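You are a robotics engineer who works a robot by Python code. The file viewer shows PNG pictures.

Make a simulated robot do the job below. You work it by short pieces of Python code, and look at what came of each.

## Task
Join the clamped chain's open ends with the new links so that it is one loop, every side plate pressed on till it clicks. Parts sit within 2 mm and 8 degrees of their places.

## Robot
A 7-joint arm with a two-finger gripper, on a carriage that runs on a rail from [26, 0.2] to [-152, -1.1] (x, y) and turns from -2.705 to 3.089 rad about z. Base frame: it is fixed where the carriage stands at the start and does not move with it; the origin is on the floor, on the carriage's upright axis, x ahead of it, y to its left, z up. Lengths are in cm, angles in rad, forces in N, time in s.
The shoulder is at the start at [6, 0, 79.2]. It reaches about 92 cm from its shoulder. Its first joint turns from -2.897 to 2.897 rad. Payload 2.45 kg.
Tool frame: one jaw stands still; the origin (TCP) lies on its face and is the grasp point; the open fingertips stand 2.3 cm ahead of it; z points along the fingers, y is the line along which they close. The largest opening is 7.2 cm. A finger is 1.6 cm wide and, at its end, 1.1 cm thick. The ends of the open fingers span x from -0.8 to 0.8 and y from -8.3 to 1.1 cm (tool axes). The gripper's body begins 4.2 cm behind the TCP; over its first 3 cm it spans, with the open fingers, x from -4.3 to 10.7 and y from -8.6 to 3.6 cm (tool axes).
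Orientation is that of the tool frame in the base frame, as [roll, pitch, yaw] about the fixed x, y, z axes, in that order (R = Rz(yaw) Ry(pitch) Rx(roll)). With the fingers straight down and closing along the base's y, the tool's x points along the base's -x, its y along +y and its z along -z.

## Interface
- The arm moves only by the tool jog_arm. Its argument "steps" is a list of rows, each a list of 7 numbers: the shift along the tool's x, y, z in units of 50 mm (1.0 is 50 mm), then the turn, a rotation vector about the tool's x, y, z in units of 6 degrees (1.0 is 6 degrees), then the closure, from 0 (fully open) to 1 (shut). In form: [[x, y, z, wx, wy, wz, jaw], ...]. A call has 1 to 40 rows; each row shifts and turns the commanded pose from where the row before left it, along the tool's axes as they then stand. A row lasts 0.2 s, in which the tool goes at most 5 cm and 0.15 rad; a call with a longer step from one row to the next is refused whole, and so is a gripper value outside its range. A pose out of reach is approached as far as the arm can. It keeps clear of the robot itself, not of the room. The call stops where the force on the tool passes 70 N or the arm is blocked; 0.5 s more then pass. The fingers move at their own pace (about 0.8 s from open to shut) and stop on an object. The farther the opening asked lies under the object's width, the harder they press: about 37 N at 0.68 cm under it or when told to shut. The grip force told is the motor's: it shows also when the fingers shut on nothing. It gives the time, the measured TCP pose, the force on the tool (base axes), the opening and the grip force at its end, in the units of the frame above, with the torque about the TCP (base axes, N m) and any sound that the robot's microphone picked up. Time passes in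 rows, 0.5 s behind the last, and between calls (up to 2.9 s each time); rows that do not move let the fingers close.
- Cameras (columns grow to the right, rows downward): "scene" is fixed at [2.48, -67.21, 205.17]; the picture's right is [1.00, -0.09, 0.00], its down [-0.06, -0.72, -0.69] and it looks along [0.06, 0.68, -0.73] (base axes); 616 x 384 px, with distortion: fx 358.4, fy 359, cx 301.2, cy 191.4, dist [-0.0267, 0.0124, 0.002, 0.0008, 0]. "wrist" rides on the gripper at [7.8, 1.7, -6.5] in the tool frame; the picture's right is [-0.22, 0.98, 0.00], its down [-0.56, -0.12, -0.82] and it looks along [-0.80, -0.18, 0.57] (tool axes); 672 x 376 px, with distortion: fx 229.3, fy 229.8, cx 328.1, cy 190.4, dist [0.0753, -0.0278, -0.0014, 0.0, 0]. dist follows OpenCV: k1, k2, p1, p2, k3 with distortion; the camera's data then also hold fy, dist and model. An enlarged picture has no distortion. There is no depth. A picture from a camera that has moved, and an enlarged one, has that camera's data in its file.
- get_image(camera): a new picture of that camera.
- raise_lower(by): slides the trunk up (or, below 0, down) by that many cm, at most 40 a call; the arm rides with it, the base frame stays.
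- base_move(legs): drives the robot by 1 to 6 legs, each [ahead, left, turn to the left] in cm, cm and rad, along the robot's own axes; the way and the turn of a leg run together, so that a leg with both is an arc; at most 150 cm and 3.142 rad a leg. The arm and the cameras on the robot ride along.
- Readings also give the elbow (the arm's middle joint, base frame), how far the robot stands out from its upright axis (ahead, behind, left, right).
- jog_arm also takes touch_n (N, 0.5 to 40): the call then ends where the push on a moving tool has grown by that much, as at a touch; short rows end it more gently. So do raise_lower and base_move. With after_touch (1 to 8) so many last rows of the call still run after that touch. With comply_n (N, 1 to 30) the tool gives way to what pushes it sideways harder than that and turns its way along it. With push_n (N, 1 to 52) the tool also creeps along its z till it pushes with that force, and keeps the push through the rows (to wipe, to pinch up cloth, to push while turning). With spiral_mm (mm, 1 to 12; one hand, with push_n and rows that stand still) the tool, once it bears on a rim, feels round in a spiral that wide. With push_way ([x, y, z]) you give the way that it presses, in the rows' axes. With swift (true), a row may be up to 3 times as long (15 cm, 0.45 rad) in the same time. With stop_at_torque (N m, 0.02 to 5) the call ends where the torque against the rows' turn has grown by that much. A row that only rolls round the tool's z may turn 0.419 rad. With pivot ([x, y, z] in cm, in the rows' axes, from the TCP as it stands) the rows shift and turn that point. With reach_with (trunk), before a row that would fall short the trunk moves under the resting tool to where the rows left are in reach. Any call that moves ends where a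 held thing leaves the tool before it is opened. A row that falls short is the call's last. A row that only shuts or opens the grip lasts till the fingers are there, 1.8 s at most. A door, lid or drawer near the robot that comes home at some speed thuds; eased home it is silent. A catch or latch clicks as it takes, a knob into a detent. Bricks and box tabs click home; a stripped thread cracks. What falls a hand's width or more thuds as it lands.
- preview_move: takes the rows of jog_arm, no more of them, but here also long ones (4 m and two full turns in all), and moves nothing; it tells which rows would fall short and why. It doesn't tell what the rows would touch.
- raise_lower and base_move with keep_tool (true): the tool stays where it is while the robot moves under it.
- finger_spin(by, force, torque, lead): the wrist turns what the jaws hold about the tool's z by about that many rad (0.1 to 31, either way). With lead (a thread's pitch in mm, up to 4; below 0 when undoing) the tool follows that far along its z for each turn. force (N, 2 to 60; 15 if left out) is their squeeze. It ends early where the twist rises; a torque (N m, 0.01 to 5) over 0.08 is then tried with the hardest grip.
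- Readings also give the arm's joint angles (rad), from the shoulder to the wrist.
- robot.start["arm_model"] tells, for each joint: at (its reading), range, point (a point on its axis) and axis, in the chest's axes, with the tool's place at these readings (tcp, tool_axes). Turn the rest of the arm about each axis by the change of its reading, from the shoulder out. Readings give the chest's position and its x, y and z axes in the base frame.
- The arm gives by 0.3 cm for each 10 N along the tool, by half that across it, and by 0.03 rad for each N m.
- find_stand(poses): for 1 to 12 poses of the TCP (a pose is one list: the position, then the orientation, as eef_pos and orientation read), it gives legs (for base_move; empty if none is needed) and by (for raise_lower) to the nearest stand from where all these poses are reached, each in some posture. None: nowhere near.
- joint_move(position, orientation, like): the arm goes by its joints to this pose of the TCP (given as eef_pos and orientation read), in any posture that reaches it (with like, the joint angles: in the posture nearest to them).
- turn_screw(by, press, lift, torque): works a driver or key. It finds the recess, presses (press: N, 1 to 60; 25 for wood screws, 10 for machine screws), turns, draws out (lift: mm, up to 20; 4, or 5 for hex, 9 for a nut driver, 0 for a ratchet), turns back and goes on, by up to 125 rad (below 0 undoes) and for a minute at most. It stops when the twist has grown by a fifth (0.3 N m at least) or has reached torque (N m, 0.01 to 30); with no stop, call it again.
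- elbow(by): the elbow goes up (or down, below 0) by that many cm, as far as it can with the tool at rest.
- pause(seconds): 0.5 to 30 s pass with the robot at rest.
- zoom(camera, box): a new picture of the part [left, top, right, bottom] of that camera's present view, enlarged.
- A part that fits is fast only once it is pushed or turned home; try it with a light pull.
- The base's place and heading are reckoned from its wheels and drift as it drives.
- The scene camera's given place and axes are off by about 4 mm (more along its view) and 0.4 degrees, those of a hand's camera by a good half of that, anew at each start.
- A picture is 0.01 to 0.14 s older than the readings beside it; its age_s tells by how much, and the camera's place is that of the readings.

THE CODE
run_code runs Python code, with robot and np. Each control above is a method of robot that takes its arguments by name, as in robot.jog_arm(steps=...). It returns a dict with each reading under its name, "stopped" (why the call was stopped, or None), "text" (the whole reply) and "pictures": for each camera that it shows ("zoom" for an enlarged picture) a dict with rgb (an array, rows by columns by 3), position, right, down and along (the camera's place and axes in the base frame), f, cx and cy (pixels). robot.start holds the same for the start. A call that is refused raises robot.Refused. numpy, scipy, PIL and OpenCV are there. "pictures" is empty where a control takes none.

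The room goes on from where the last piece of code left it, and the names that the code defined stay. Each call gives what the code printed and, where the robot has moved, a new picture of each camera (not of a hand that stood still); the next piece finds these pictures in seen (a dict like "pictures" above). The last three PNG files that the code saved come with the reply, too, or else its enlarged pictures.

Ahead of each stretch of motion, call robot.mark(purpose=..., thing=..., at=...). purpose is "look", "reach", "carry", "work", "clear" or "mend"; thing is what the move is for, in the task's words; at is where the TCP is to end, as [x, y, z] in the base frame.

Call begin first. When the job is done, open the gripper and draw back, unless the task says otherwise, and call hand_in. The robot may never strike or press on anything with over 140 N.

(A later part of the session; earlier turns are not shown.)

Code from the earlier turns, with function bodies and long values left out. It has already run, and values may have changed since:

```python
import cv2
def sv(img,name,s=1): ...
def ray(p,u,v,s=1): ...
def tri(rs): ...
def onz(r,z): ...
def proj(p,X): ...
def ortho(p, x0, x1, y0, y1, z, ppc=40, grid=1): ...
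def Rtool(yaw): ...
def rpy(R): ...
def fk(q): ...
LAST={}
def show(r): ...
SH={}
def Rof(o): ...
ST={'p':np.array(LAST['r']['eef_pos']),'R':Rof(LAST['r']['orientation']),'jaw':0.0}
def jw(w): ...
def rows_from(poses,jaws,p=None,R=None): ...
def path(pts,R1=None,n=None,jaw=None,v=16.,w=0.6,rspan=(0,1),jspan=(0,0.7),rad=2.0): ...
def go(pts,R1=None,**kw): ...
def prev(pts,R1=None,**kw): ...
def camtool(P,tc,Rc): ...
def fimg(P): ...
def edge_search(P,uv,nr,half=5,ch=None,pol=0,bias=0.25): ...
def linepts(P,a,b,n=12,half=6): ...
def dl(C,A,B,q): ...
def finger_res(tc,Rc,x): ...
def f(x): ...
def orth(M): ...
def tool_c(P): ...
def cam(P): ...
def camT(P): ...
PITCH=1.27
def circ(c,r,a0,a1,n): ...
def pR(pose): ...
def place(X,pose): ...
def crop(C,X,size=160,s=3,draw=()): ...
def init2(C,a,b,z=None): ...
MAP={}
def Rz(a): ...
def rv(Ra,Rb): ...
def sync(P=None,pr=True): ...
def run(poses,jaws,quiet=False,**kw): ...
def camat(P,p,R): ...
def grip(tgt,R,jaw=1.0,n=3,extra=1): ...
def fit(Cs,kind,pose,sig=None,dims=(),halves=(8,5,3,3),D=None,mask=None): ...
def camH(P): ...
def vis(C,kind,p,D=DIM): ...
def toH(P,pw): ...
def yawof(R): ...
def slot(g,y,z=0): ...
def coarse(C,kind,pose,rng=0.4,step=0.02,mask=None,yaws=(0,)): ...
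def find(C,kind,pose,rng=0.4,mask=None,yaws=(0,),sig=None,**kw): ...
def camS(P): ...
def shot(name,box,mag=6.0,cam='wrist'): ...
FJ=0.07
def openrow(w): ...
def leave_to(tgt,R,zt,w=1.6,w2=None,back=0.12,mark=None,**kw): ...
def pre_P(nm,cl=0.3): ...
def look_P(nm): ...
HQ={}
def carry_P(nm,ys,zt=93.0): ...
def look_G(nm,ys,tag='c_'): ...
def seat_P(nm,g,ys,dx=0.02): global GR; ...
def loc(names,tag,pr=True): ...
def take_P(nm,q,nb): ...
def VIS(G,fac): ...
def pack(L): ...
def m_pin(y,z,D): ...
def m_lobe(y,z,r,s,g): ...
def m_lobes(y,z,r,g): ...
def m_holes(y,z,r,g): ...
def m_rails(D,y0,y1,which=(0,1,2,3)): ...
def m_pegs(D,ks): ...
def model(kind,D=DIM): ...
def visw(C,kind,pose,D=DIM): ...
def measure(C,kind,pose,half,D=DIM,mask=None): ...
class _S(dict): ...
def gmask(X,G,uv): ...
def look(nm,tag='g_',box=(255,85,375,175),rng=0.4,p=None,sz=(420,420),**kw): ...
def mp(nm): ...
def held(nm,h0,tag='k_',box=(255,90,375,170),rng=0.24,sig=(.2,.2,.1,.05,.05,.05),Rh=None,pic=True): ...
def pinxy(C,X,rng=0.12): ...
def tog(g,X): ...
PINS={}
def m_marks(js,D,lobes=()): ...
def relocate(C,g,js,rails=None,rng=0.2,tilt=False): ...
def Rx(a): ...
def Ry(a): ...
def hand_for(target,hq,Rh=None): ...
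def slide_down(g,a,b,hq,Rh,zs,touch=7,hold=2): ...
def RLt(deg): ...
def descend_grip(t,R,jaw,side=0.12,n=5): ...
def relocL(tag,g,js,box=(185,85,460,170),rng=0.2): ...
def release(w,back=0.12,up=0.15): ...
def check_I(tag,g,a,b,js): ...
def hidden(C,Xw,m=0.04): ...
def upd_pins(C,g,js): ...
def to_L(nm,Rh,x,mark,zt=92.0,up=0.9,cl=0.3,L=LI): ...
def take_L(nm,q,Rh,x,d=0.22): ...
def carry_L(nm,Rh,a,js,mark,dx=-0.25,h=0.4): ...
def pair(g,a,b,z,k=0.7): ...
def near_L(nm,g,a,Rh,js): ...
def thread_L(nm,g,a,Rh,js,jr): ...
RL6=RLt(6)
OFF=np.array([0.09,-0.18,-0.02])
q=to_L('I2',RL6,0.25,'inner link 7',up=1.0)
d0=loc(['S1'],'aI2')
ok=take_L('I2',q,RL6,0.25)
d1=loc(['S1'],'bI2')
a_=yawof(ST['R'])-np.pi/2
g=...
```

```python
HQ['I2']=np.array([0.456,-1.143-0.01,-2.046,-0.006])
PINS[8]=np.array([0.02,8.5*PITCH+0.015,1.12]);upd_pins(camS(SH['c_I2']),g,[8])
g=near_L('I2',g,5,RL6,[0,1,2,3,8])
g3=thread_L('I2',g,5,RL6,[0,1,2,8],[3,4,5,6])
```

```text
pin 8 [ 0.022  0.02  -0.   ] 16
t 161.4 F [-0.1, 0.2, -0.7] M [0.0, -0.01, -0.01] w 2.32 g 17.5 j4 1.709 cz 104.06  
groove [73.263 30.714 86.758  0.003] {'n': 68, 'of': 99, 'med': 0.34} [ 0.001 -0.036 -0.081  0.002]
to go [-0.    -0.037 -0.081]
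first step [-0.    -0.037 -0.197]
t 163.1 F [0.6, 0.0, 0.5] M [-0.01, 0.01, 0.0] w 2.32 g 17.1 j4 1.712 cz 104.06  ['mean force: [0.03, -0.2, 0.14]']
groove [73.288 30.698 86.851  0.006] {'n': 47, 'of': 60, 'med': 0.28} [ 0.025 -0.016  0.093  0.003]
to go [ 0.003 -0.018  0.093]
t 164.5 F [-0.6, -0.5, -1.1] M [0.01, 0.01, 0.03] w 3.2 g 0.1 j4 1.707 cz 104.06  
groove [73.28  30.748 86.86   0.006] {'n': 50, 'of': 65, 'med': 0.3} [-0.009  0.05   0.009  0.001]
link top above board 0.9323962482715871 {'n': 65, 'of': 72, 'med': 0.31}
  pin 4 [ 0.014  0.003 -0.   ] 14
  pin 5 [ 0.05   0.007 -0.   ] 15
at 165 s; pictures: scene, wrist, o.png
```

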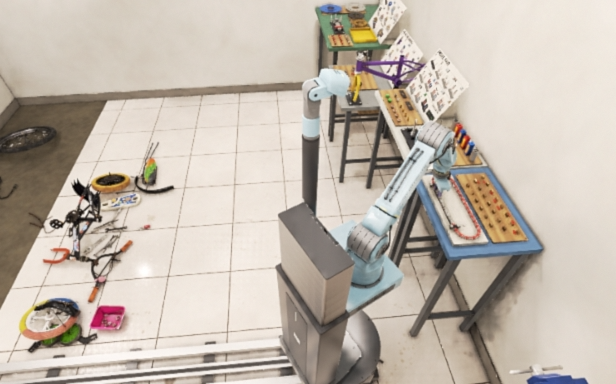

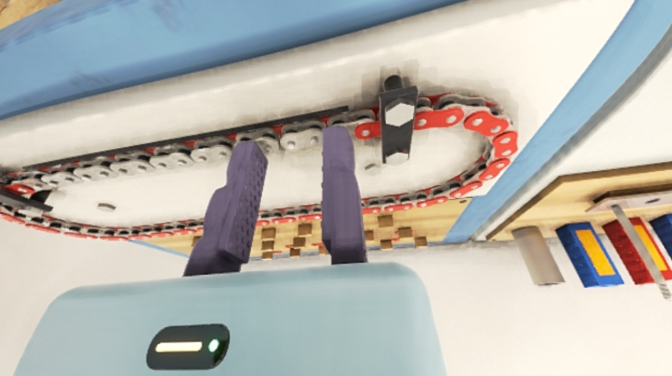

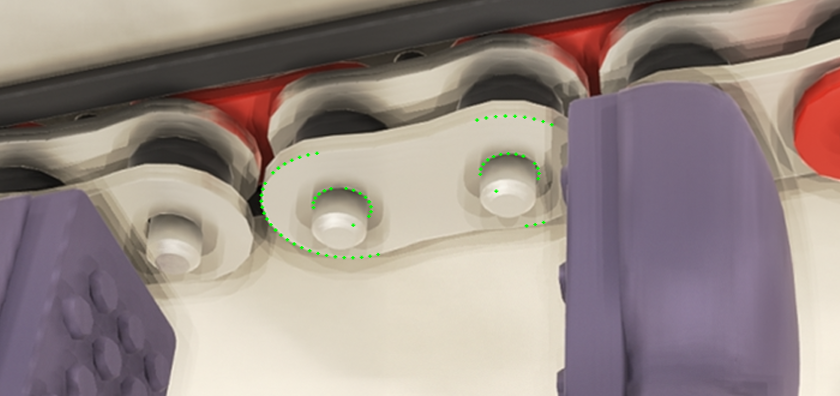

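```python
OFF0=OFF.copy()
def rel(Cs,ref,names,o):
    global OFF
    OFF=np.array(o,float);R_={}
    for nm in [ref]+names:
        R_[nm],info=find(Cs,nm[0],mp(nm),rng=0.3);print('   ',nm,R_[nm],info)
    return R_
Ca=cam(SH['h1']);Cb=camS(SH['t3']);Cc=camS(SH['t1'])
A_=rel(Ca,'I3',['I2','S4','S5'],[0,0,0]);B_=rel(Cb,'I3',['S4','S5','S2'],[0.11,-0.17,0.01]);C_=rel(Cc,'I3',['I2','S4','S2','S1'],[0.08,-0.2,-0.13])
for dz in(-0.58,-0.61,-0.64,-0.67):
    out=[]
    for Cx,R_ in((Ca,A_),(Cb,B_),(Cc,C_)):
        p=R_['S4'].copy();o=Cx['position'];zt=R_['I3'][2]+dz;p[:3]=o+(p[:3]-o)*(zt-o[2])/(p[2]-o[2])
        out.append((Rz(0.064-R_['I3'][3])@(p[:3]-R_['I3'][:3]))[:2])
    print(dz,*out)
OFF=OFF0
C=camS(SH['r_I2']);P=shot('clamp',[340,50,460,165]);C=camS(P)
im=P['rgb'].copy()
for z,col in((1.3,(0,255,0)),(1.5,(0,0,255))):
    for y in(11.2,11.6,12.0):
        for p in proj(C,place(np.array([[x,y,z] for x in np.arange(-2.4,2.41,0.2)]),g3)): cv2.circle(im,(int(p[0]),int(p[1])),2,col,-1)
sv(im,'o.png',1.3)
```

```text
I3 [95.458 36.309 86.611  0.064] {'n': 101, 'of': 101, 'med': 0.16}
    I2 [93.006 40.368 86.593 -0.169] {'n': 102, 'of': 104, 'med': 0.15}
    S4 [98.221 32.765 85.974 -0.052] {'n': 74, 'of': 74, 'med': 0.09}
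    S5 [97.905 28.68  85.985  0.006] {'n': 72, 'of': 72, 'med': 0.11}
    I3 [95.566 36.14  86.625  0.058] {'n': 80, 'of': 81, 'med': 0.27}
    S4 [98.101 32.702 86.198  0.017] {'n': 19, 'of': 19, 'med': 0.12}
    S5 [98.01  28.47  85.941 -0.002] {'n': 69, 'of': 75, 'med': 0.22}
    S2 [98.836 44.487 86.126  0.356] {'n': 52, 'of': 56, 'med': 0.26}
    I3 [95.531 36.098 86.463  0.058] {'n': 103, 'of': 104, 'med': 0.1}
    I2 [93.089 40.181 86.471 -0.173] {'n': 96, 'of': 99, 'med': 0.19}
    S4 [98.277 32.551 85.812 -0.061] {'n': 74, 'of': 74, 'med': 0.14}
    S2 [98.958 44.54  85.863  0.351] {'n': 62, 'of': 65, 'med': 0.33}
    S1 [95.97  44.974 85.868  0.059] {'n': 79, 'of': 80, 'med': 0.31}
-0.58 [ 2.736 -3.477] [ 2.742 -3.528] [ 2.753 -3.41 ]
-0.61 [ 2.75  -3.513] [ 2.779 -3.549] [ 2.76 -3.46]
-0.64 [ 2.764 -3.549] [ 2.816 -3.57 ] [ 2.767 -3.511]
-0.67 [ 2.778 -3.585] [ 2.853 -3.59 ] [ 2.774 -3.561]
at 165 s; pictures: o.png
```

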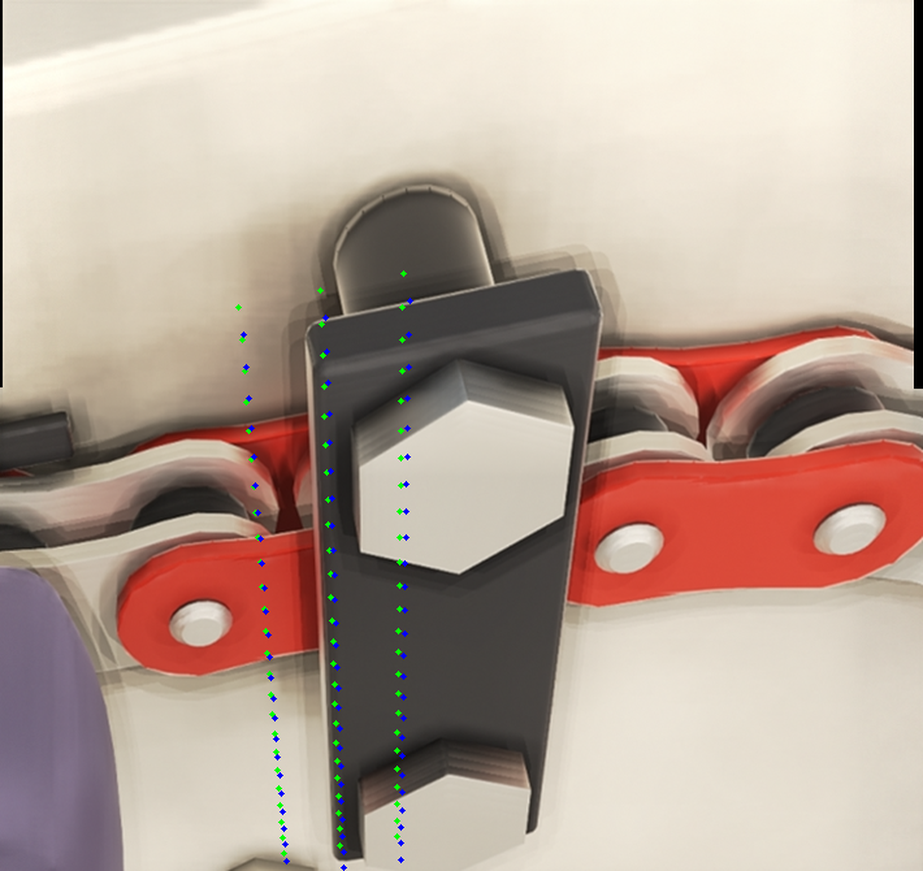

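```python
LS=0.635+0.5145;TS=0.16
upd_pins(C,g3,[]);GR=np.array([73.28,30.76,86.8,0.004])
def lowcorner(th): return np.array([2.3*np.sin(th)-0.8*np.cos(th),-2.3*np.cos(th)-0.8*np.sin(th)])
def hS(deg,dx,cl=0.0,up=0.0):
    lc=lowcorner(np.radians(deg));return np.array([lc[0]+dx,FJ-LS-cl,lc[1]+TS-up,0])
def to_S(nm,deg,dx,mark,zt=92.0,up=1.75,cl=0.3):
    Rh=RLt(deg);t,R=hand_for(mp(nm),hS(deg,dx,cl,up),Rh)
    robot.mark(purpose='reach',thing=mark,at=(t-[0,0,up]).tolist())
    go([np.r_[ST['p'][:2],zt],np.r_[t[:2],max(zt,t[2]+0.9)],t],R,rad=1.2,rspan=(0.15,0.95),jaw=jw(3.1),jspan=(0.15,1))
    return look(nm,box=(235,75,360,170),sz=(620,400))
OFF=np.array([0.06,-0.27,-0.13]);MAP['S8'][2]=86.02
q=to_S('S8',3.6,0.95,'side plate 1')
```

```text
t 168.9 F [0.2, -0.6, -0.3] M [0.01, 0.06, 0.05] w 3.11 g 0.0 j4 0.998 cz 104.1  
S8 [98.348 15.037 85.855 -0.341] {'n': 71, 'of': 75, 'med': 0.22} d [-0.011 -0.074 -0.035 -0.026]
at 169 s; pictures: scene, wrist, o.png
```

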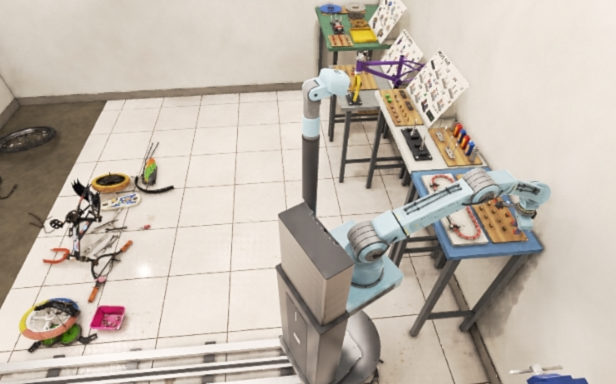

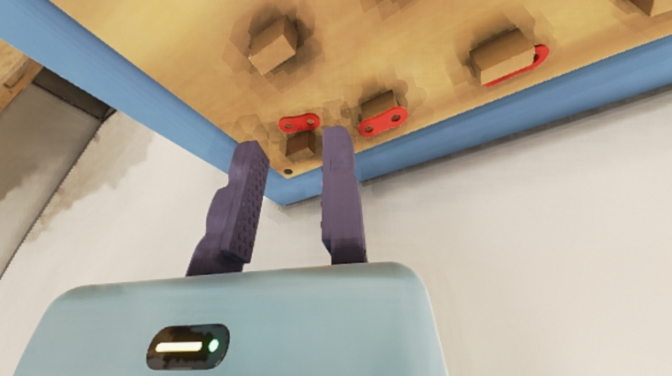

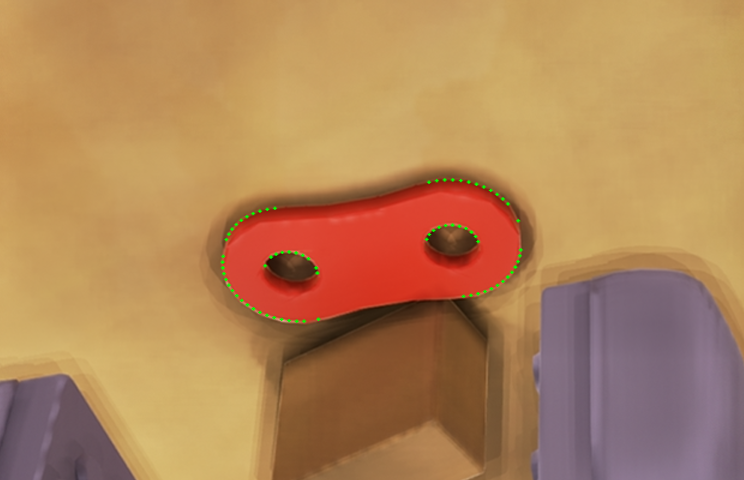

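```python
dS7=loc(['S7'],'aS8')
def down_S(nm,q,deg,dx,cl=0.2,over=0.05):
    t,R=hand_for(q,hS(deg,dx,cl),RLt(deg));t=t-[0,0,over]
    poses,jaws=path([t+[0,0,0.7],t],R,n=6,rad=0.3,rspan=(0,0.6));poses+=[poses[-1]]*3;jaws+=[jaws[-1]]*3
    r=run(poses,jaws)
    w=look(nm,tag='e_',box=(235,95,352,170),p=q,rng=0.25,sz=(520,330));print('plate in hand',inH(w,RLt(deg)),'planned',hS(deg,dx,cl));return w,r
def inH(w,Rh):
    a=yawof(ST['R'])-yawof(Rh);return np.r_[Rz(-a)@(w[:3]-ST['p']),w[3]-a]
w,r=down_S('S8',q,3.6,0.95)
```

```text
loc S7 [ 0.013 -0.07  -0.033 -0.02 ] {'n': 67, 'of': 72, 'med': 0.27}
t 170.8 F [-0.2, -0.6, 3.1] M [-0.02, 0.01, 0.01] w 3.11 g 0.2 j4 1.007 cz 104.1  ['mean force: [0.04, -0.47, 2.37]']
S8 [98.342 15.006 85.797 -0.339] {'n': 62, 'of': 64, 'med': 0.27} d [-0.006 -0.032 -0.058  0.002]
plate in hand [ 0.301 -1.311 -2.194  0.002] planned [ 0.296 -1.279 -2.186  0.   ]
at 171 s; pictures: scene, wrist, o.png
```

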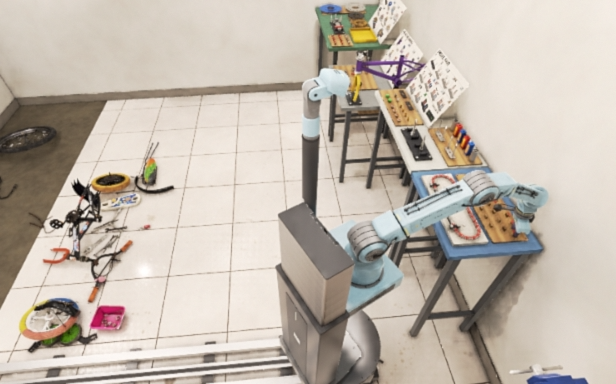

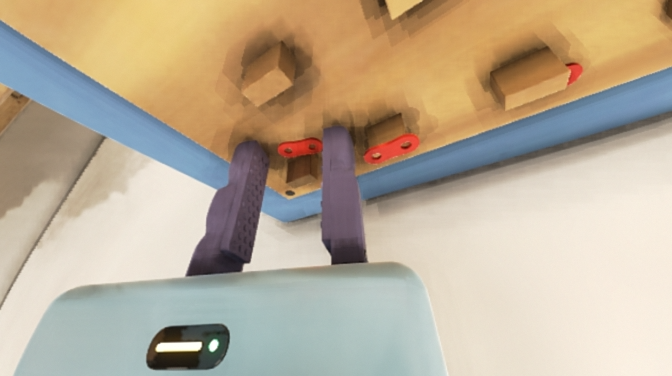

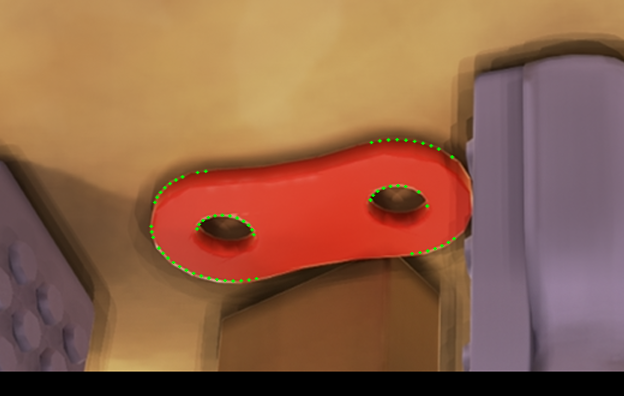

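```python
def close_S(nm,w,deg,wid=2.08):
    Rh=RLt(deg);h0=inH(w,Rh)
    run([(ST['p'],ST['R'])],[jw(wid)])
    h0[1]=FJ-LS-0.03
    P=shot('k_'+nm,[240,100,352,162.6]);Ch=camat(P,np.zeros(3),Rh)
    hq,info=find(Ch,'S',np.r_[h0,0,0],rng=0.2,sig=(.2,.2,.01,.1,.02,.03));print('held',hq,info)
    sv(crop(Ch,hq[:3],(360,240),1.6,[vis(Ch,'S',hq)]),'o.png');HQ[nm]=hq[:4];return info
info=close_S('S8',w,3.6)
```

```text
t 171.6 F [0.1, 0.3, 2.0] M [0.0, 0.02, -0.02] w 2.26 g 9.8 j4 1.007 cz 104.1  ['mean force: [0.36, -0.42, 2.6]']
held [ 0.332 -1.095 -2.195 -0.002  0.016 -0.008] {'n': 50, 'of': 54, 'med': 0.3}
at 172 s; pictures: scene, wrist, o.png
```

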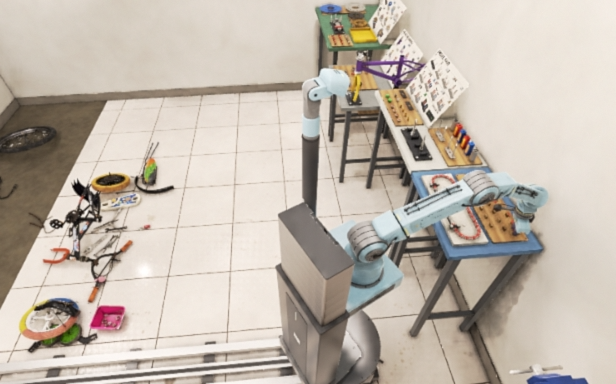

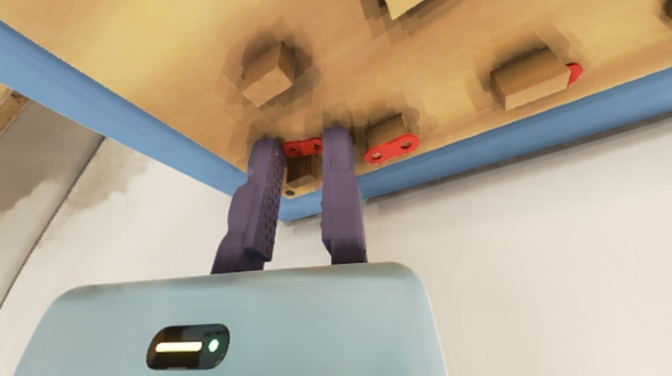

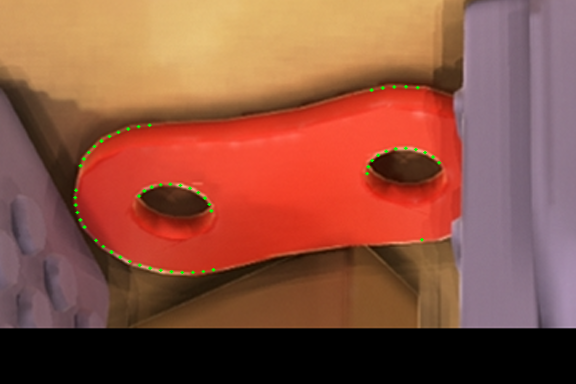

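```python
PEGS=[]
def carry_S(nm,deg,a,mark,dx=-0.2,h=1.15,js=None):
    Rh=RLt(deg);pt,Rt=hand_for(pair(GR,a,a+1,1.21+h+TS,1.0),HQ[nm],Rh)
    robot.mark(purpose='carry',thing=mark,at=(pt-[0,0,h]).tolist())
    go([ST['p']+[dx,0,3.4],pt+[0,0,1.0],pt],Rt,rad=1.2,rspan=(0.2,0.85))
    return see_S(nm,deg,a,GR,'c_',upd=True)
def see_S(nm,deg,a,g0,tag,upd=False):
    Rh=RLt(deg);js=[j for j in range(a-4,a+7) if -9<j<9 and (upd or j not in(a-1,a,a+1,a+2))]
    g,C,P=relocL(tag+nm,g0,js,rng=0.3,box=(175,65,470,170))
    if upd: upd_pins(C,g,[j for j in range(a-3,a+5) if -9<j<9])
    P2=shot(tag+'h'+nm,[240,100,352,162.6]);Ch=camat(P2,np.zeros(3),Rh)
    h2,info=find(Ch,'S',np.r_[HQ[nm],0,0],rng=0.1,sig=(.2,.2,.01,.1,.02,.05));print('held',h2,info)
    pt,Rt=hand_for(pair(g,a,a+1,1.21+TS,1.0),h2[:4],Rh);print('to the pin tips',pt-ST['p'],rv(Rt,ST['R']))
    sv(crop(C,slot(g,(a+1)*PITCH,1.5)[:3],(1000,400),1.0,[vis(C,'M',g)]),'chk.png');return g,h2
g,h2=carry_S('S8',3.6,-6,'side plate 1')
```

```text
t 175.3 F [0.2, 0.0, 0.1] M [0.02, 0.0, 0.01] w 2.26 g 9.7 j4 1.991 cz 104.15  
groove [73.268 30.761 86.73   0.006] {'n': 113, 'of': 147, 'med': 0.63} [-0.012  0.001 -0.07   0.002]
  pin -7 [ 0.005 -0.008  0.   ] 14
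  pin -6 [-0.039  0.018 -0.   ] 14
  pin -5 [-0.033  0.015 -0.   ] 16
  pin -4 [-0.02  -0.027 -0.   ] 16
  pin -3 [-0.016 -0.028  0.   ] 16
  pin -2 [ 0.02 -0.05  0.  ] 16
held [ 0.334 -1.092 -2.196 -0.006  0.013 -0.017] {'n': 48, 'of': 52, 'med': 0.22}
to the pin tips [-0.03  -0.009 -1.219] [ 0.    -0.     0.018]
at 175 s; pictures: scene, wrist, chk.png
```

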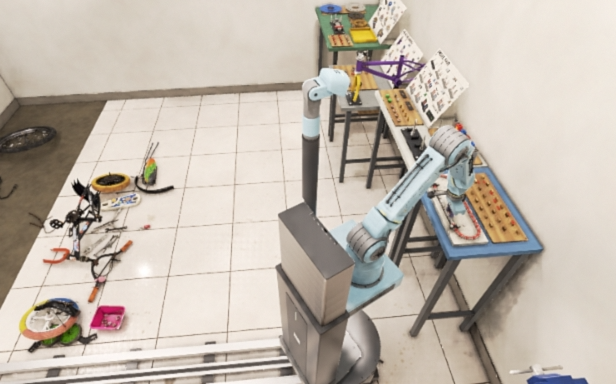

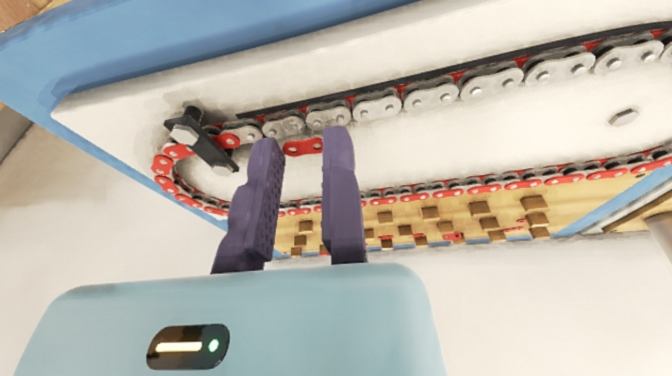

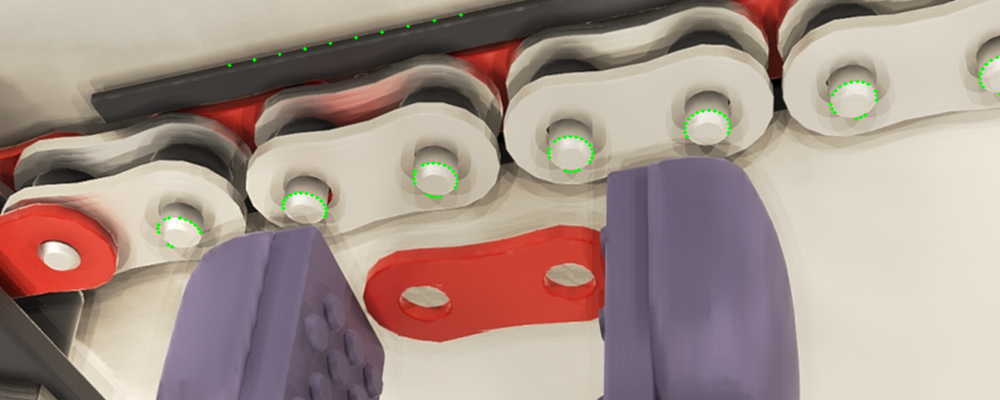

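```python
C=camS(SH['c_S8']);upd_pins(C,g,[-8,-1,0]);HQ['S8']=h2[:4]
def near_S(nm,deg,a,g,h=0.22,dx=-0.02):
    pt,Rt=hand_for(pair(g,a,a+1,1.21+h+TS,1.0),HQ[nm],RLt(deg));pt=pt+[dx,0,0]
    go([pt+[0,0,0.45],pt],Rt,n=4,rad=0.3,rspan=(0,0.75))
    return see_S(nm,deg,a,g,'d_')
g,h2=near_S('S8',3.6,-6,g)
```

```text
pin -1 [ 0.041 -0.05   0.   ] 15
  pin 0 [ 0.032 -0.057 -0.   ] 14
t 176.5 F [-0.7, 0.2, 0.4] M [-0.01, -0.01, 0.03] w 2.26 g 10.1 j4 1.998 cz 104.15  
groove [73.299 30.796 86.795  0.002] {'n': 66, 'of': 82, 'med': 0.15} [ 0.031  0.035  0.065 -0.003]
held [ 0.334 -1.093 -2.197 -0.004  0.015 -0.014] {'n': 54, 'of': 56, 'med': 0.21}
to the pin tips [ 0.034  0.038 -0.154] [ 0.    -0.    -0.005]
at 177 s; pictures: scene, wrist, chk.png
```

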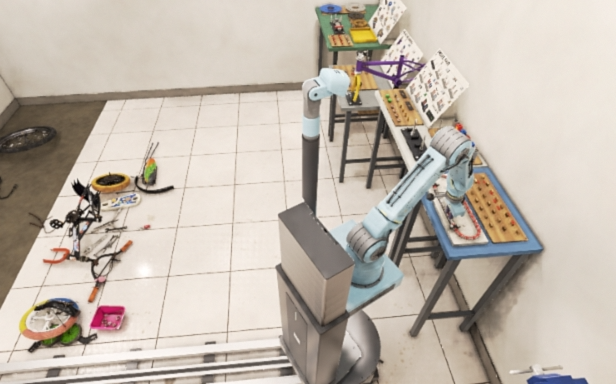

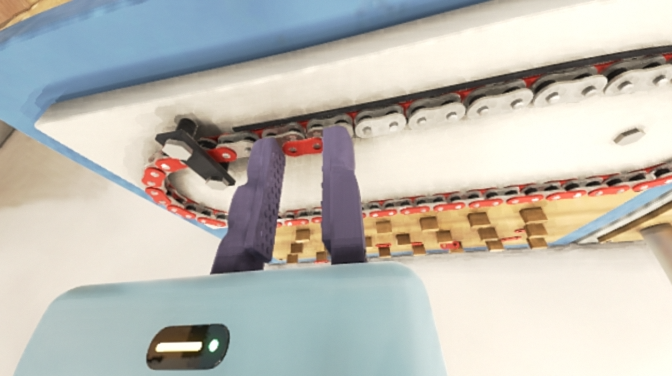

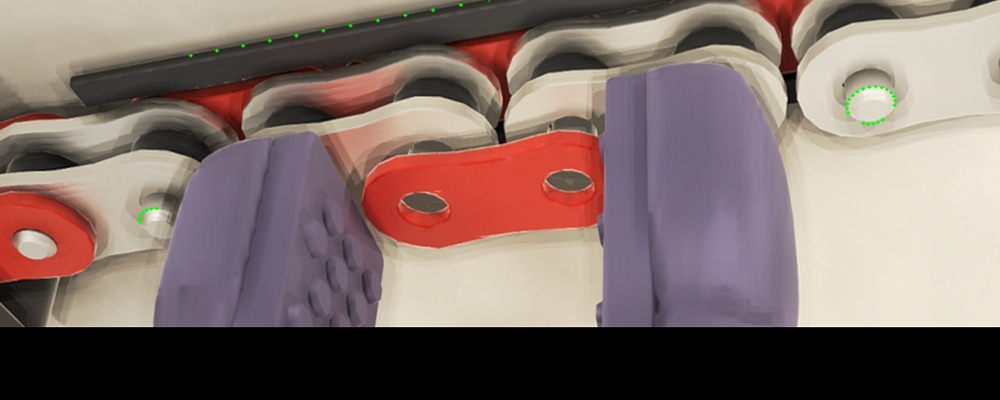

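```python
def set_S(nm,deg,a,g,h2,deep=0.07,dy=0.012):
    HQ[nm]=h2[:4];pt,Rt=hand_for(pair(g,a,a+1,1.21+TS,1.0),HQ[nm],RLt(deg));pt=pt+[0,dy,0]
    z0=max(0.1,min(0.25,ST['p'][2]-pt[2]-0.02))
    poses=[(pt+[0,0,z],Rt) for z in(z0,z0/2,0,-deep,-deep,-deep)]
    r=run(poses,[ST['jaw']]*len(poses))
    return see_S(nm,deg,a,g,'s_')
g,h2=set_S('S8',3.6,-6,g,h2)
P=SH['s_hS8'];sv(P['rgb'],'o.png',1.5)
```

```text
t 177.8 F [-0.4, 0.2, 1.1] M [0.01, -0.01, 0.0] w 2.26 g 9.8 j4 1.995 cz 104.15  ['mean force: [0.07, -0.12, 0.29]']
groove [73.244 30.811 86.769  0.004] {'n': 59, 'of': 74, 'med': 0.25} [-0.055  0.014 -0.026  0.001]
held [ 0.335 -1.094 -2.198 -0.003  0.015 -0.013] {'n': 53, 'of': 58, 'med': 0.34}
to the pin tips [-0.048  0.003  0.045] [ 0. -0. -0.]
at 178 s; pictures: scene, wrist, chk.png, o.png
```

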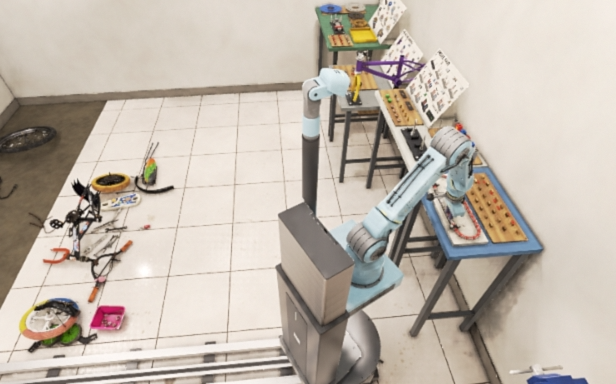

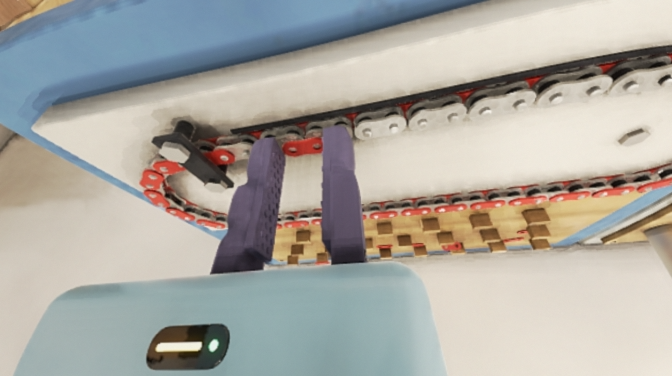

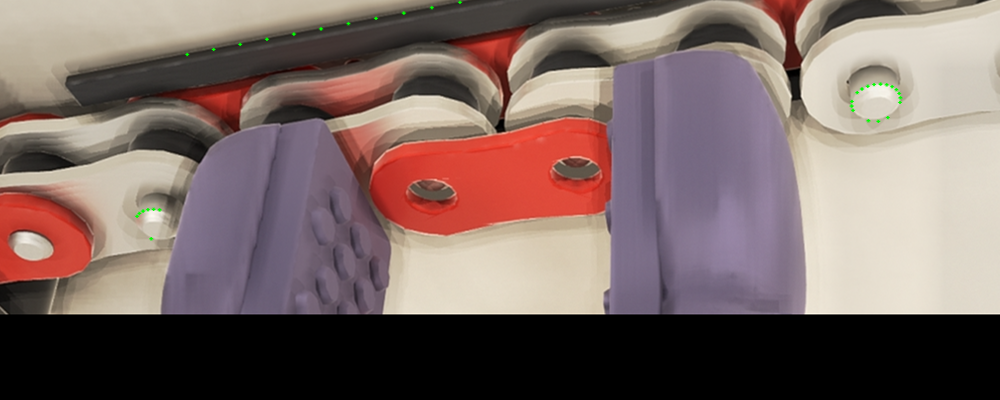

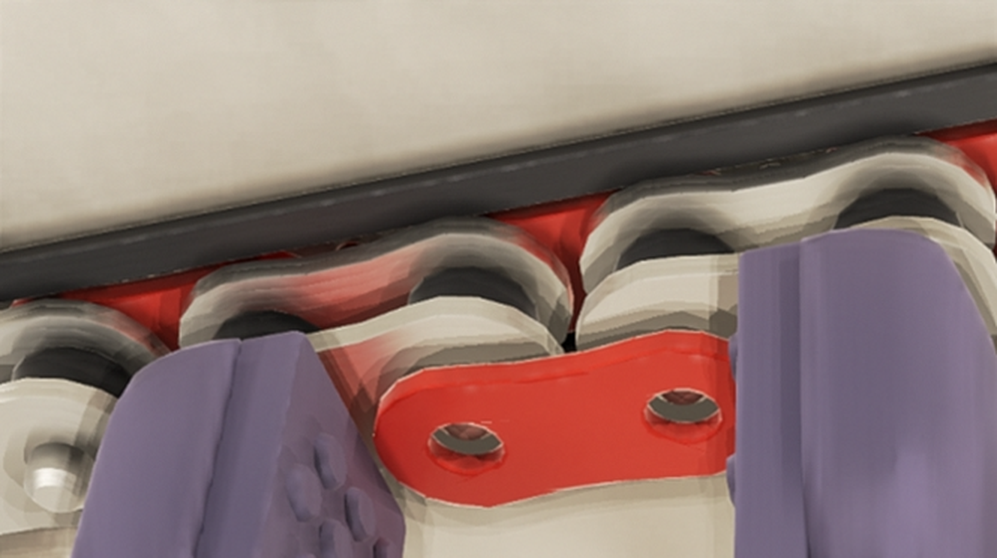

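```python
def drop_S(nm,deg,a,g,h2):
    pt,Rt=hand_for(pair(g,a,a+1,1.21+TS,1.0),h2[:4],RLt(deg));pt=pt+[0,0.012,-0.06]
    d=pt-ST['p'];print('last correction',d)
    if np.abs(d[:2]).max()>0.025 or d[2]<-0.03: run([(pt,ST['R'])]*2,[ST['jaw']]*2)
    robot.mark(purpose='clear',thing='side plate',at=(ST['p']+[0,0.12,0.3]).tolist())
    run([(ST['p'],ST['R'])],[jw(2.7)])
    return rest_S(nm,a,g)
def rest_S(nm,a,g,tag='r_'):
    js=[j for j in range(a-4,a+7) if -9<j<9 and j not in(a-1,a,a+1,a+2)]
    g,C,P=relocL(tag+nm,g,js,rng=0.3,box=(175,75,470,170))
    T=np.r_[pair(g,a,a+1,1.28,1.0),0,0];w,info=find(C,'S',T,rng=0.16,sig=(.03,.1,.2,.05,.05,.05));print('plate: off',tog(g,w[:3])-tog(g,T[:3]),'top',w[2]-g[2],'tilt',w[3:]-T[3:],info)
    sv(crop(C,T[:3],(480,300),1.8,[]),'o.png');return g,w
g,w=drop_S('S8',3.6,-6,g,h2)
```

```text
last correction [-0.048  0.015 -0.015]
t 178.4 F [0.0, -0.3, -0.3] M [0.02, -0.03, -0.03] w 2.26 g 9.9 j4 1.997 cz 104.15  
t 179.0 F [-0.4, -0.1, 0.9] M [0.03, 0.04, 0.0] w 2.69 g 0.1 j4 1.997 cz 104.15  ['mean force: [-0.3, 0.06, -0.17]']
groove [73.266 30.823 86.81   0.003] {'n': 59, 'of': 76, 'med': 0.19} [ 0.022  0.012  0.041 -0.001]
plate: off [-0.037 -0.018 -0.008] top 1.2718090795724493 tilt [ 0.028  0.016 -0.008] {'n': 50, 'of': 54, 'med': 0.31}
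at 179 s; pictures: scene, wrist, o.png
```

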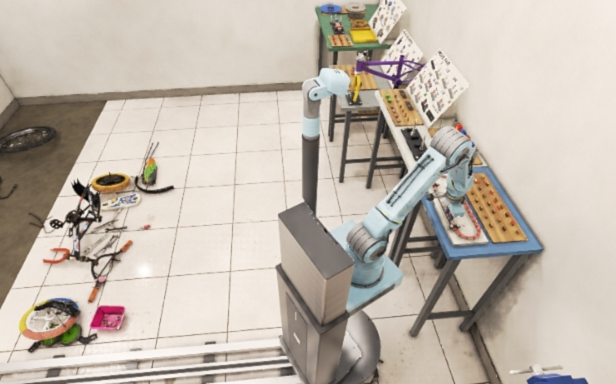

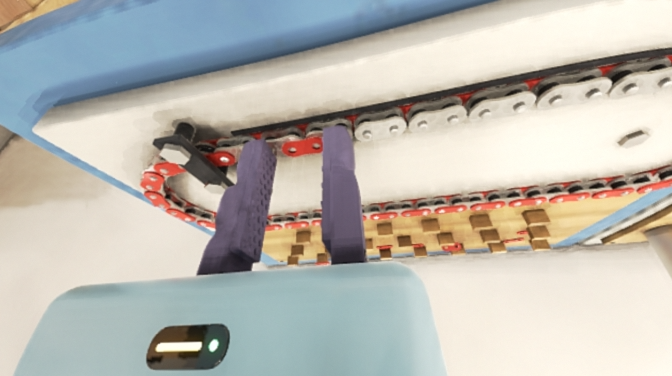

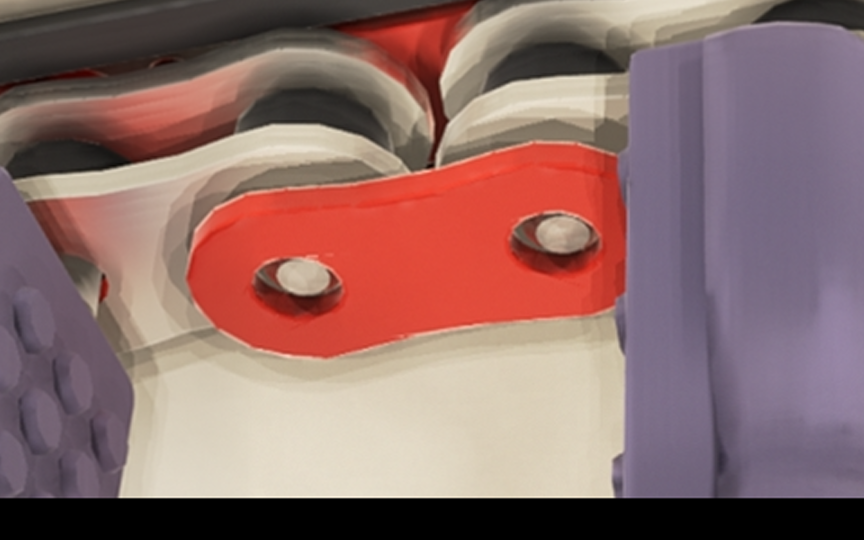

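```python
def away(pts,R,back=0.1,**kw):
    p1=ST['p']+ST['R'][:,1]*back+[0,0,0.18];keep=ST['p'];ST['p']=p1
    pts=[np.array([p1[0],p1[1],pts[0]])]+list(pts[1:])
    poses,jaws=path(pts,R,**kw);ST['p']=keep
    return run([(p1,ST['R'])]+poses,[ST['jaw']]+jaws)
def to_S(nm,deg,dx,mark,zt=92.0,up=1.75,cl=0.3,w=3.1):
    Rh=RLt(deg);t,R=hand_for(mp(nm),hS(deg,dx,cl,up),Rh)
    robot.mark(purpose='reach',thing=mark,at=(t-[0,0,up]).tolist())
    away([zt,np.r_[t[:2],max(zt,t[2]+0.9)],t],R,rad=1.2,rspan=(0.15,0.95),jaw=jw(w),jspan=(0.15,1))
    return look(nm,box=(235,75,360,170),sz=(620,400))
OFF=np.array([0.08,-0.24,-0.1])
q=to_S('S5',3.6,0.95,'side plate 2')
if np.abs(q-mp('S5'))[:3].max()<0.25: w,r=down_S('S5',q,3.6,0.95)
```

```text
t 182.5 F [0.2, -0.1, 0.5] M [-0.01, 0.0, 0.02] w 3.12 g 0.0 j4 0.754 cz 104.15  
S5 [97.932 28.506 85.816 -0.001] {'n': 80, 'of': 83, 'med': 0.2} d [-0.048  0.053 -0.077 -0.007]
t 184.4 F [1.5, 0.7, 1.8] M [0.01, -0.01, 0.02] w 3.12 g 0.0 j4 0.778 cz 104.15  ['mean force: [0.96, 0.47, 2.42]']
S5 [98.001 28.511 85.768 -0.009] {'n': 62, 'of': 68, 'med': 0.25} d [ 0.069  0.005 -0.048 -0.008]
plate in hand [ 0.365 -1.274 -2.183 -0.008] planned [ 0.296 -1.279 -2.186  0.   ]
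at 184 s; pictures: scene, wrist, o.png
```

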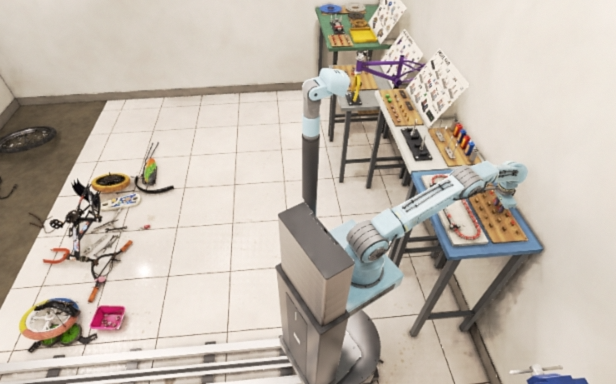

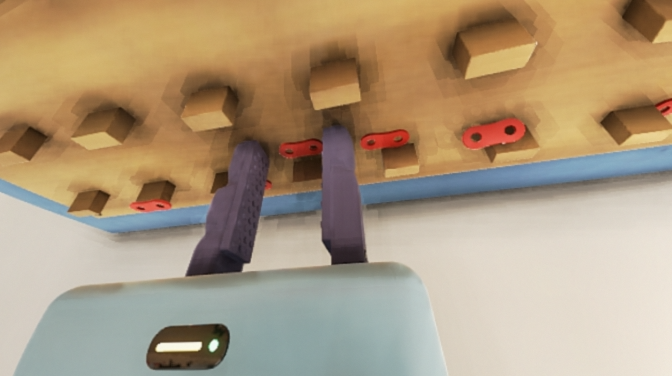

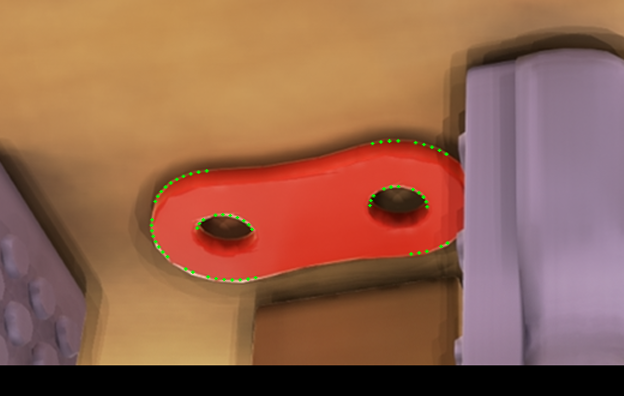

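```python
P=shot('t_S5',[355,105,540,180])
w[2]=ST['p'][2]-2.19;info=close_S('S5',w,3.6)
if info['n']>30 and 2.15<LAST['r']['gripper_width']<2.35:
    g,h2=carry_S('S5',3.6,-2,'side plate 2')
    C=camS(SH['c_S5']);upd_pins(C,g,[-6,3,4]);HQ['S5']=h2[:4]
    g,h2=near_S('S5',3.6,-2,g)
```

```text
t 185.0 F [-0.6, 0.0, 2.6] M [0.01, -0.01, -0.04] w 2.26 g 7.6 j4 0.778 cz 104.15  ['mean force: [0.16, 0.17, 2.57]']
held [ 0.393 -1.114 -2.19   0.006 -0.003  0.   ] {'n': 51, 'of': 54, 'med': 0.2}
t 188.7 F [0.5, 0.6, -1.1] M [0.02, 0.03, -0.01] w 2.26 g 7.8 j4 1.89 cz 104.16  
groove [73.315 30.796 86.75  -0.007] {'n': 143, 'of': 175, 'med': 0.33} [ 0.035  0.036 -0.05  -0.011]
  pin -3 [-0.016 -0.028  0.   ] 14
  pin -2 [ 0.018 -0.048  0.   ] 15
  pin -1 [ 0.04  -0.051  0.   ] 14
  pin 0 [ 0.031 -0.058 -0.   ] 13
  pin 1 [ 0.033 -0.055 -0.   ] 17
  pin 2 [ 0.006 -0.048 -0.   ] 17
held [ 0.393 -1.103 -2.19  -0.001 -0.008 -0.013] {'n': 51, 'of': 53, 'med': 0.25}
to the pin tips [ 0.025  0.026 -1.2  ] [-0.    -0.    -0.005]
  pin -6 [ 0.046 -0.04  -0.   ] 17
  pin 3 [ 0.008 -0.039 -0.   ] 17
  pin 4 [ 0.016  0.015 -0.   ] 15
t 189.8 F [-0.2, 1.3, 0.1] M [0.0, 0.03, 0.01] w 2.26 g 8.1 j4 1.892 cz 104.16  
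groove [73.309 30.791 86.747 -0.003] {'n': 82, 'of': 107, 'med': 0.25} [-0.006 -0.005 -0.003  0.004]
held [ 0.394 -1.103 -2.191 -0.001 -0.008 -0.008] {'n': 51, 'of': 53, 'med': 0.22}
to the pin tips [ 0.014 -0.006 -0.223] [-0.    -0.     0.004]
at 190 s; pictures: scene, wrist, o.png, chk.png
```

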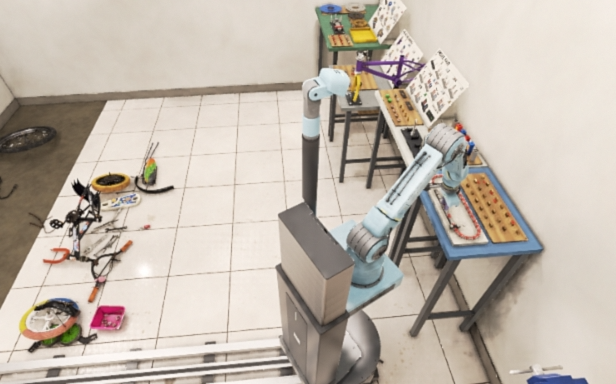

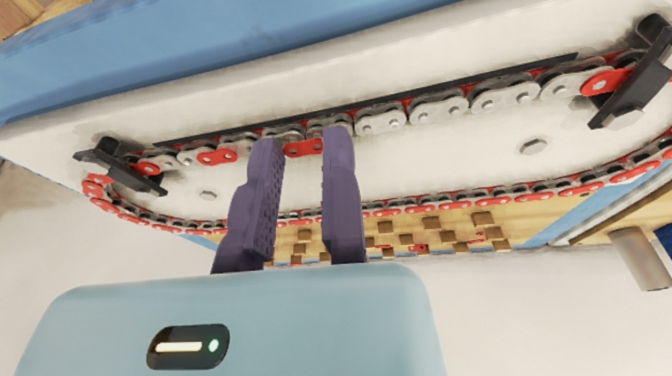

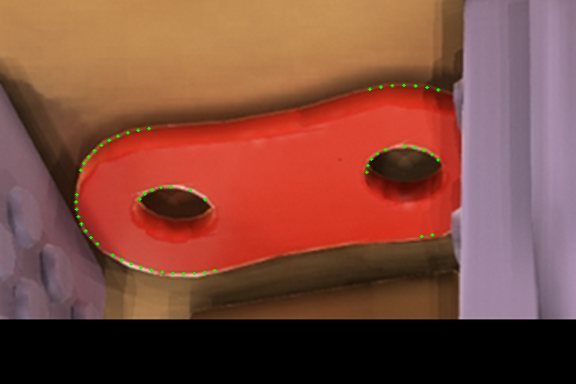

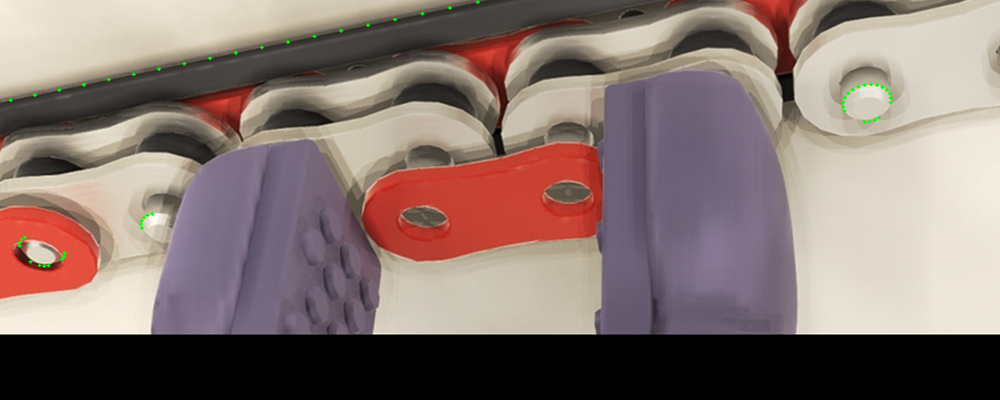

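```python
PINS[-6]=np.array([-0.039,-5.5*PITCH+0.018,1.12]);COV={-6,-5}
_relocL=relocL
def relocL(tag,g,js,**kw): return _relocL(tag,g,[j for j in js if j not in COV],**kw)
_upd=upd_pins
def upd_pins(C,g,js): return _upd(C,g,[j for j in js if j not in COV and j in PINS])
def finish_S(nm,deg,a,g,h2):
    g,h2=set_S(nm,deg,a,g,h2)
    pt,Rt=hand_for(pair(g,a,a+1,1.21+TS,1.0),h2[:4],RLt(deg));e=pt-ST['p']
    if np.abs(e[:2]).max()<0.065 and -0.04<e[2]<0.14 and np.abs(h2[4:]).max()<0.06:
        g,w=drop_S(nm,deg,a,g,h2);COV.update({a,a+1});return g,w
    sv(SH['s_h'+nm]['rgb'],'o.png',1.5);return g,None
g,w=finish_S('S5',3.6,-2,g,h2)
```

```text
t 191.1 F [-0.6, -0.1, 0.1] M [-0.02, -0.01, -0.01] w 2.26 g 8.4 j4 1.892 cz 104.16  ['mean force: [0.06, 0.03, 0.01]']
groove [73.302 30.771 86.75  -0.   ] {'n': 62, 'of': 79, 'med': 0.18} [-0.007 -0.021  0.004  0.003]
held [ 0.394 -1.103 -2.191  0.    -0.009 -0.003] {'n': 48, 'of': 51, 'med': 0.27}
to the pin tips [-0.005 -0.033  0.074] [0.    0.    0.002]
last correction [-0.005 -0.021  0.014]
t 191.7 F [0.3, 0.1, -0.6] M [-0.01, 0.01, -0.02] w 2.7 g 0.1 j4 1.892 cz 104.16  ['mean force: [-0.06, -0.13, 0.08]']
groove [73.307 30.771 86.75  -0.   ] {'n': 57, 'of': 76, 'med': 0.23} [0.005 0.001 0.    0.   ]
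plate: off [-0.069  0.027 -0.009] top 1.2706733623122801 tilt [ 0.006  0.011 -0.004] {'n': 46, 'of': 53, 'med': 0.28}
at 192 s; pictures: scene, wrist, chk.png, o.png
```

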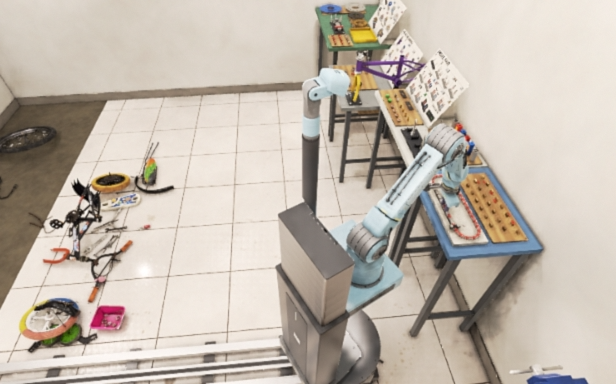

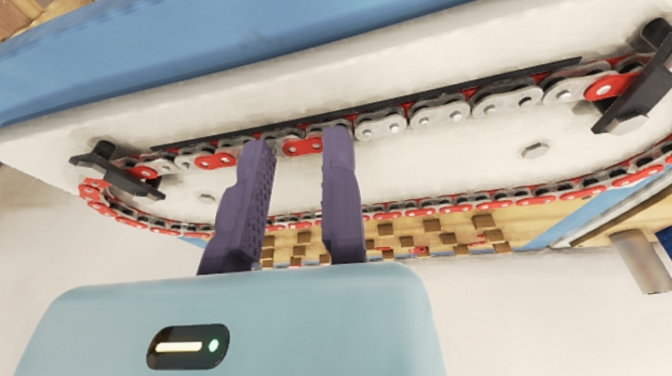

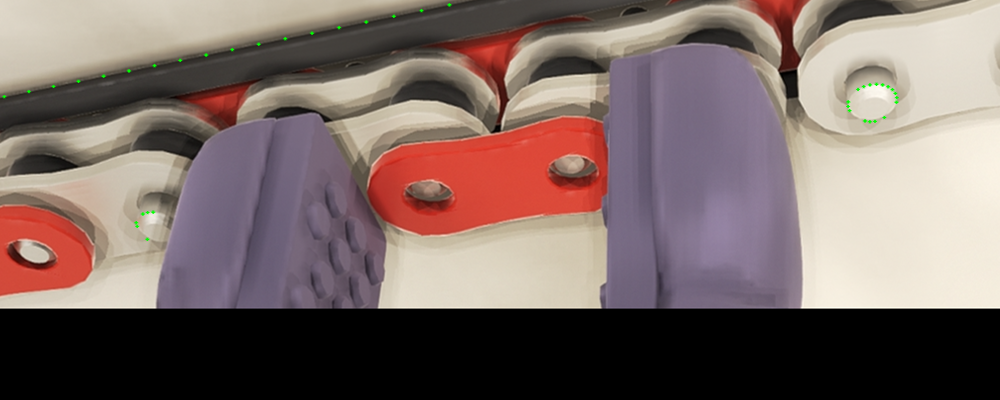

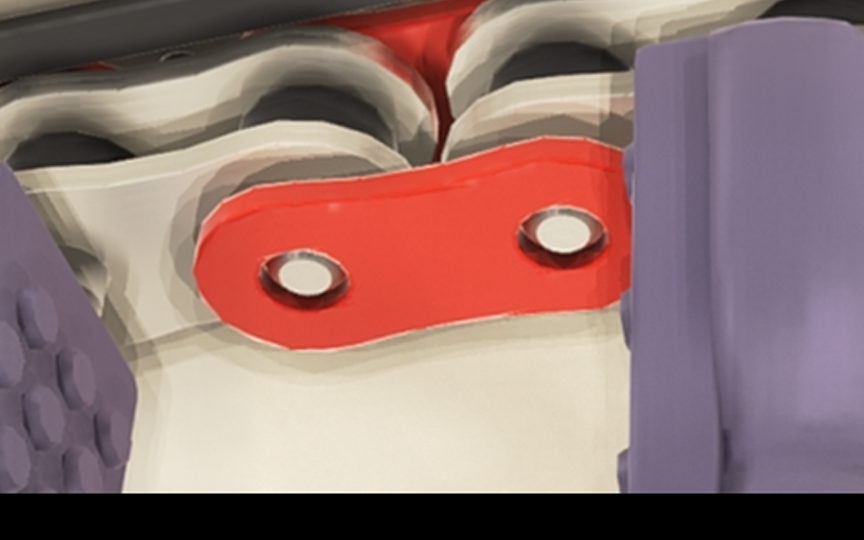

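```python
OFF0=OFF.copy();OFF=np.array([0.07,-0.25,-0.15])
for s_ in('t4','t5'):
    Cs=camS(SH[s_]);print(s_)
    for nm in('S4','S5','S6','S7'):
        u,v=proj(Cs,mp(nm)[:3])[0]
        if 40<v<Cs['rgb'].shape[0]-20 and 40<u<Cs['rgb'].shape[1]-40:
            w_,info=find(Cs,'S',mp(nm),rng=0.3);print('  ',nm,w_-MAP[nm],info)
OFF=np.array([0.06,-0.22,-0.15])
q=to_S('S6',7,0.5,'side plate 3')
d=loc(['S7','S4'],'aS6')
```

```text
t4
   S4 [ 0.217 -0.169 -0.067 -0.009] {'n': 58, 'of': 62, 'med': 0.4}
   S5 [ 0.194 -0.186 -0.109 -0.008] {'n': 73, 'of': 74, 'med': 0.17}
   S6 [ 0.225 -0.316 -0.185 -0.012] {'n': 77, 'of': 78, 'med': 0.19}
   S7 [ 0.187 -0.362 -0.194 -0.015] {'n': 74, 'of': 76, 'med': 0.19}
t5
   S6 [ 0.177 -0.357 -0.267 -0.007] {'n': 45, 'of': 49, 'med': 0.35}
   S7 [ 0.137 -0.384 -0.251 -0.013] {'n': 72, 'of': 77, 'med': 0.16}
t 195.7 F [-0.2, 0.0, -1.5] M [0.0, 0.01, 0.01] w 3.13 g 0.0 j4 0.731 cz 104.14  
S6 [100.702  24.592  85.987   0.021] {'n': 45, 'of': 50, 'med': 0.25} d [ 0.143 -0.064  0.075 -0.012]
  loc S7 [ 0.129 -0.104  0.044 -0.011] {'n': 63, 'of': 73, 'med': 0.31}
  loc S4 [ 0.153  0.033  0.143 -0.005] {'n': 57, 'of': 65, 'med': 0.34}
at 196 s; pictures: scene, wrist, o.png
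```

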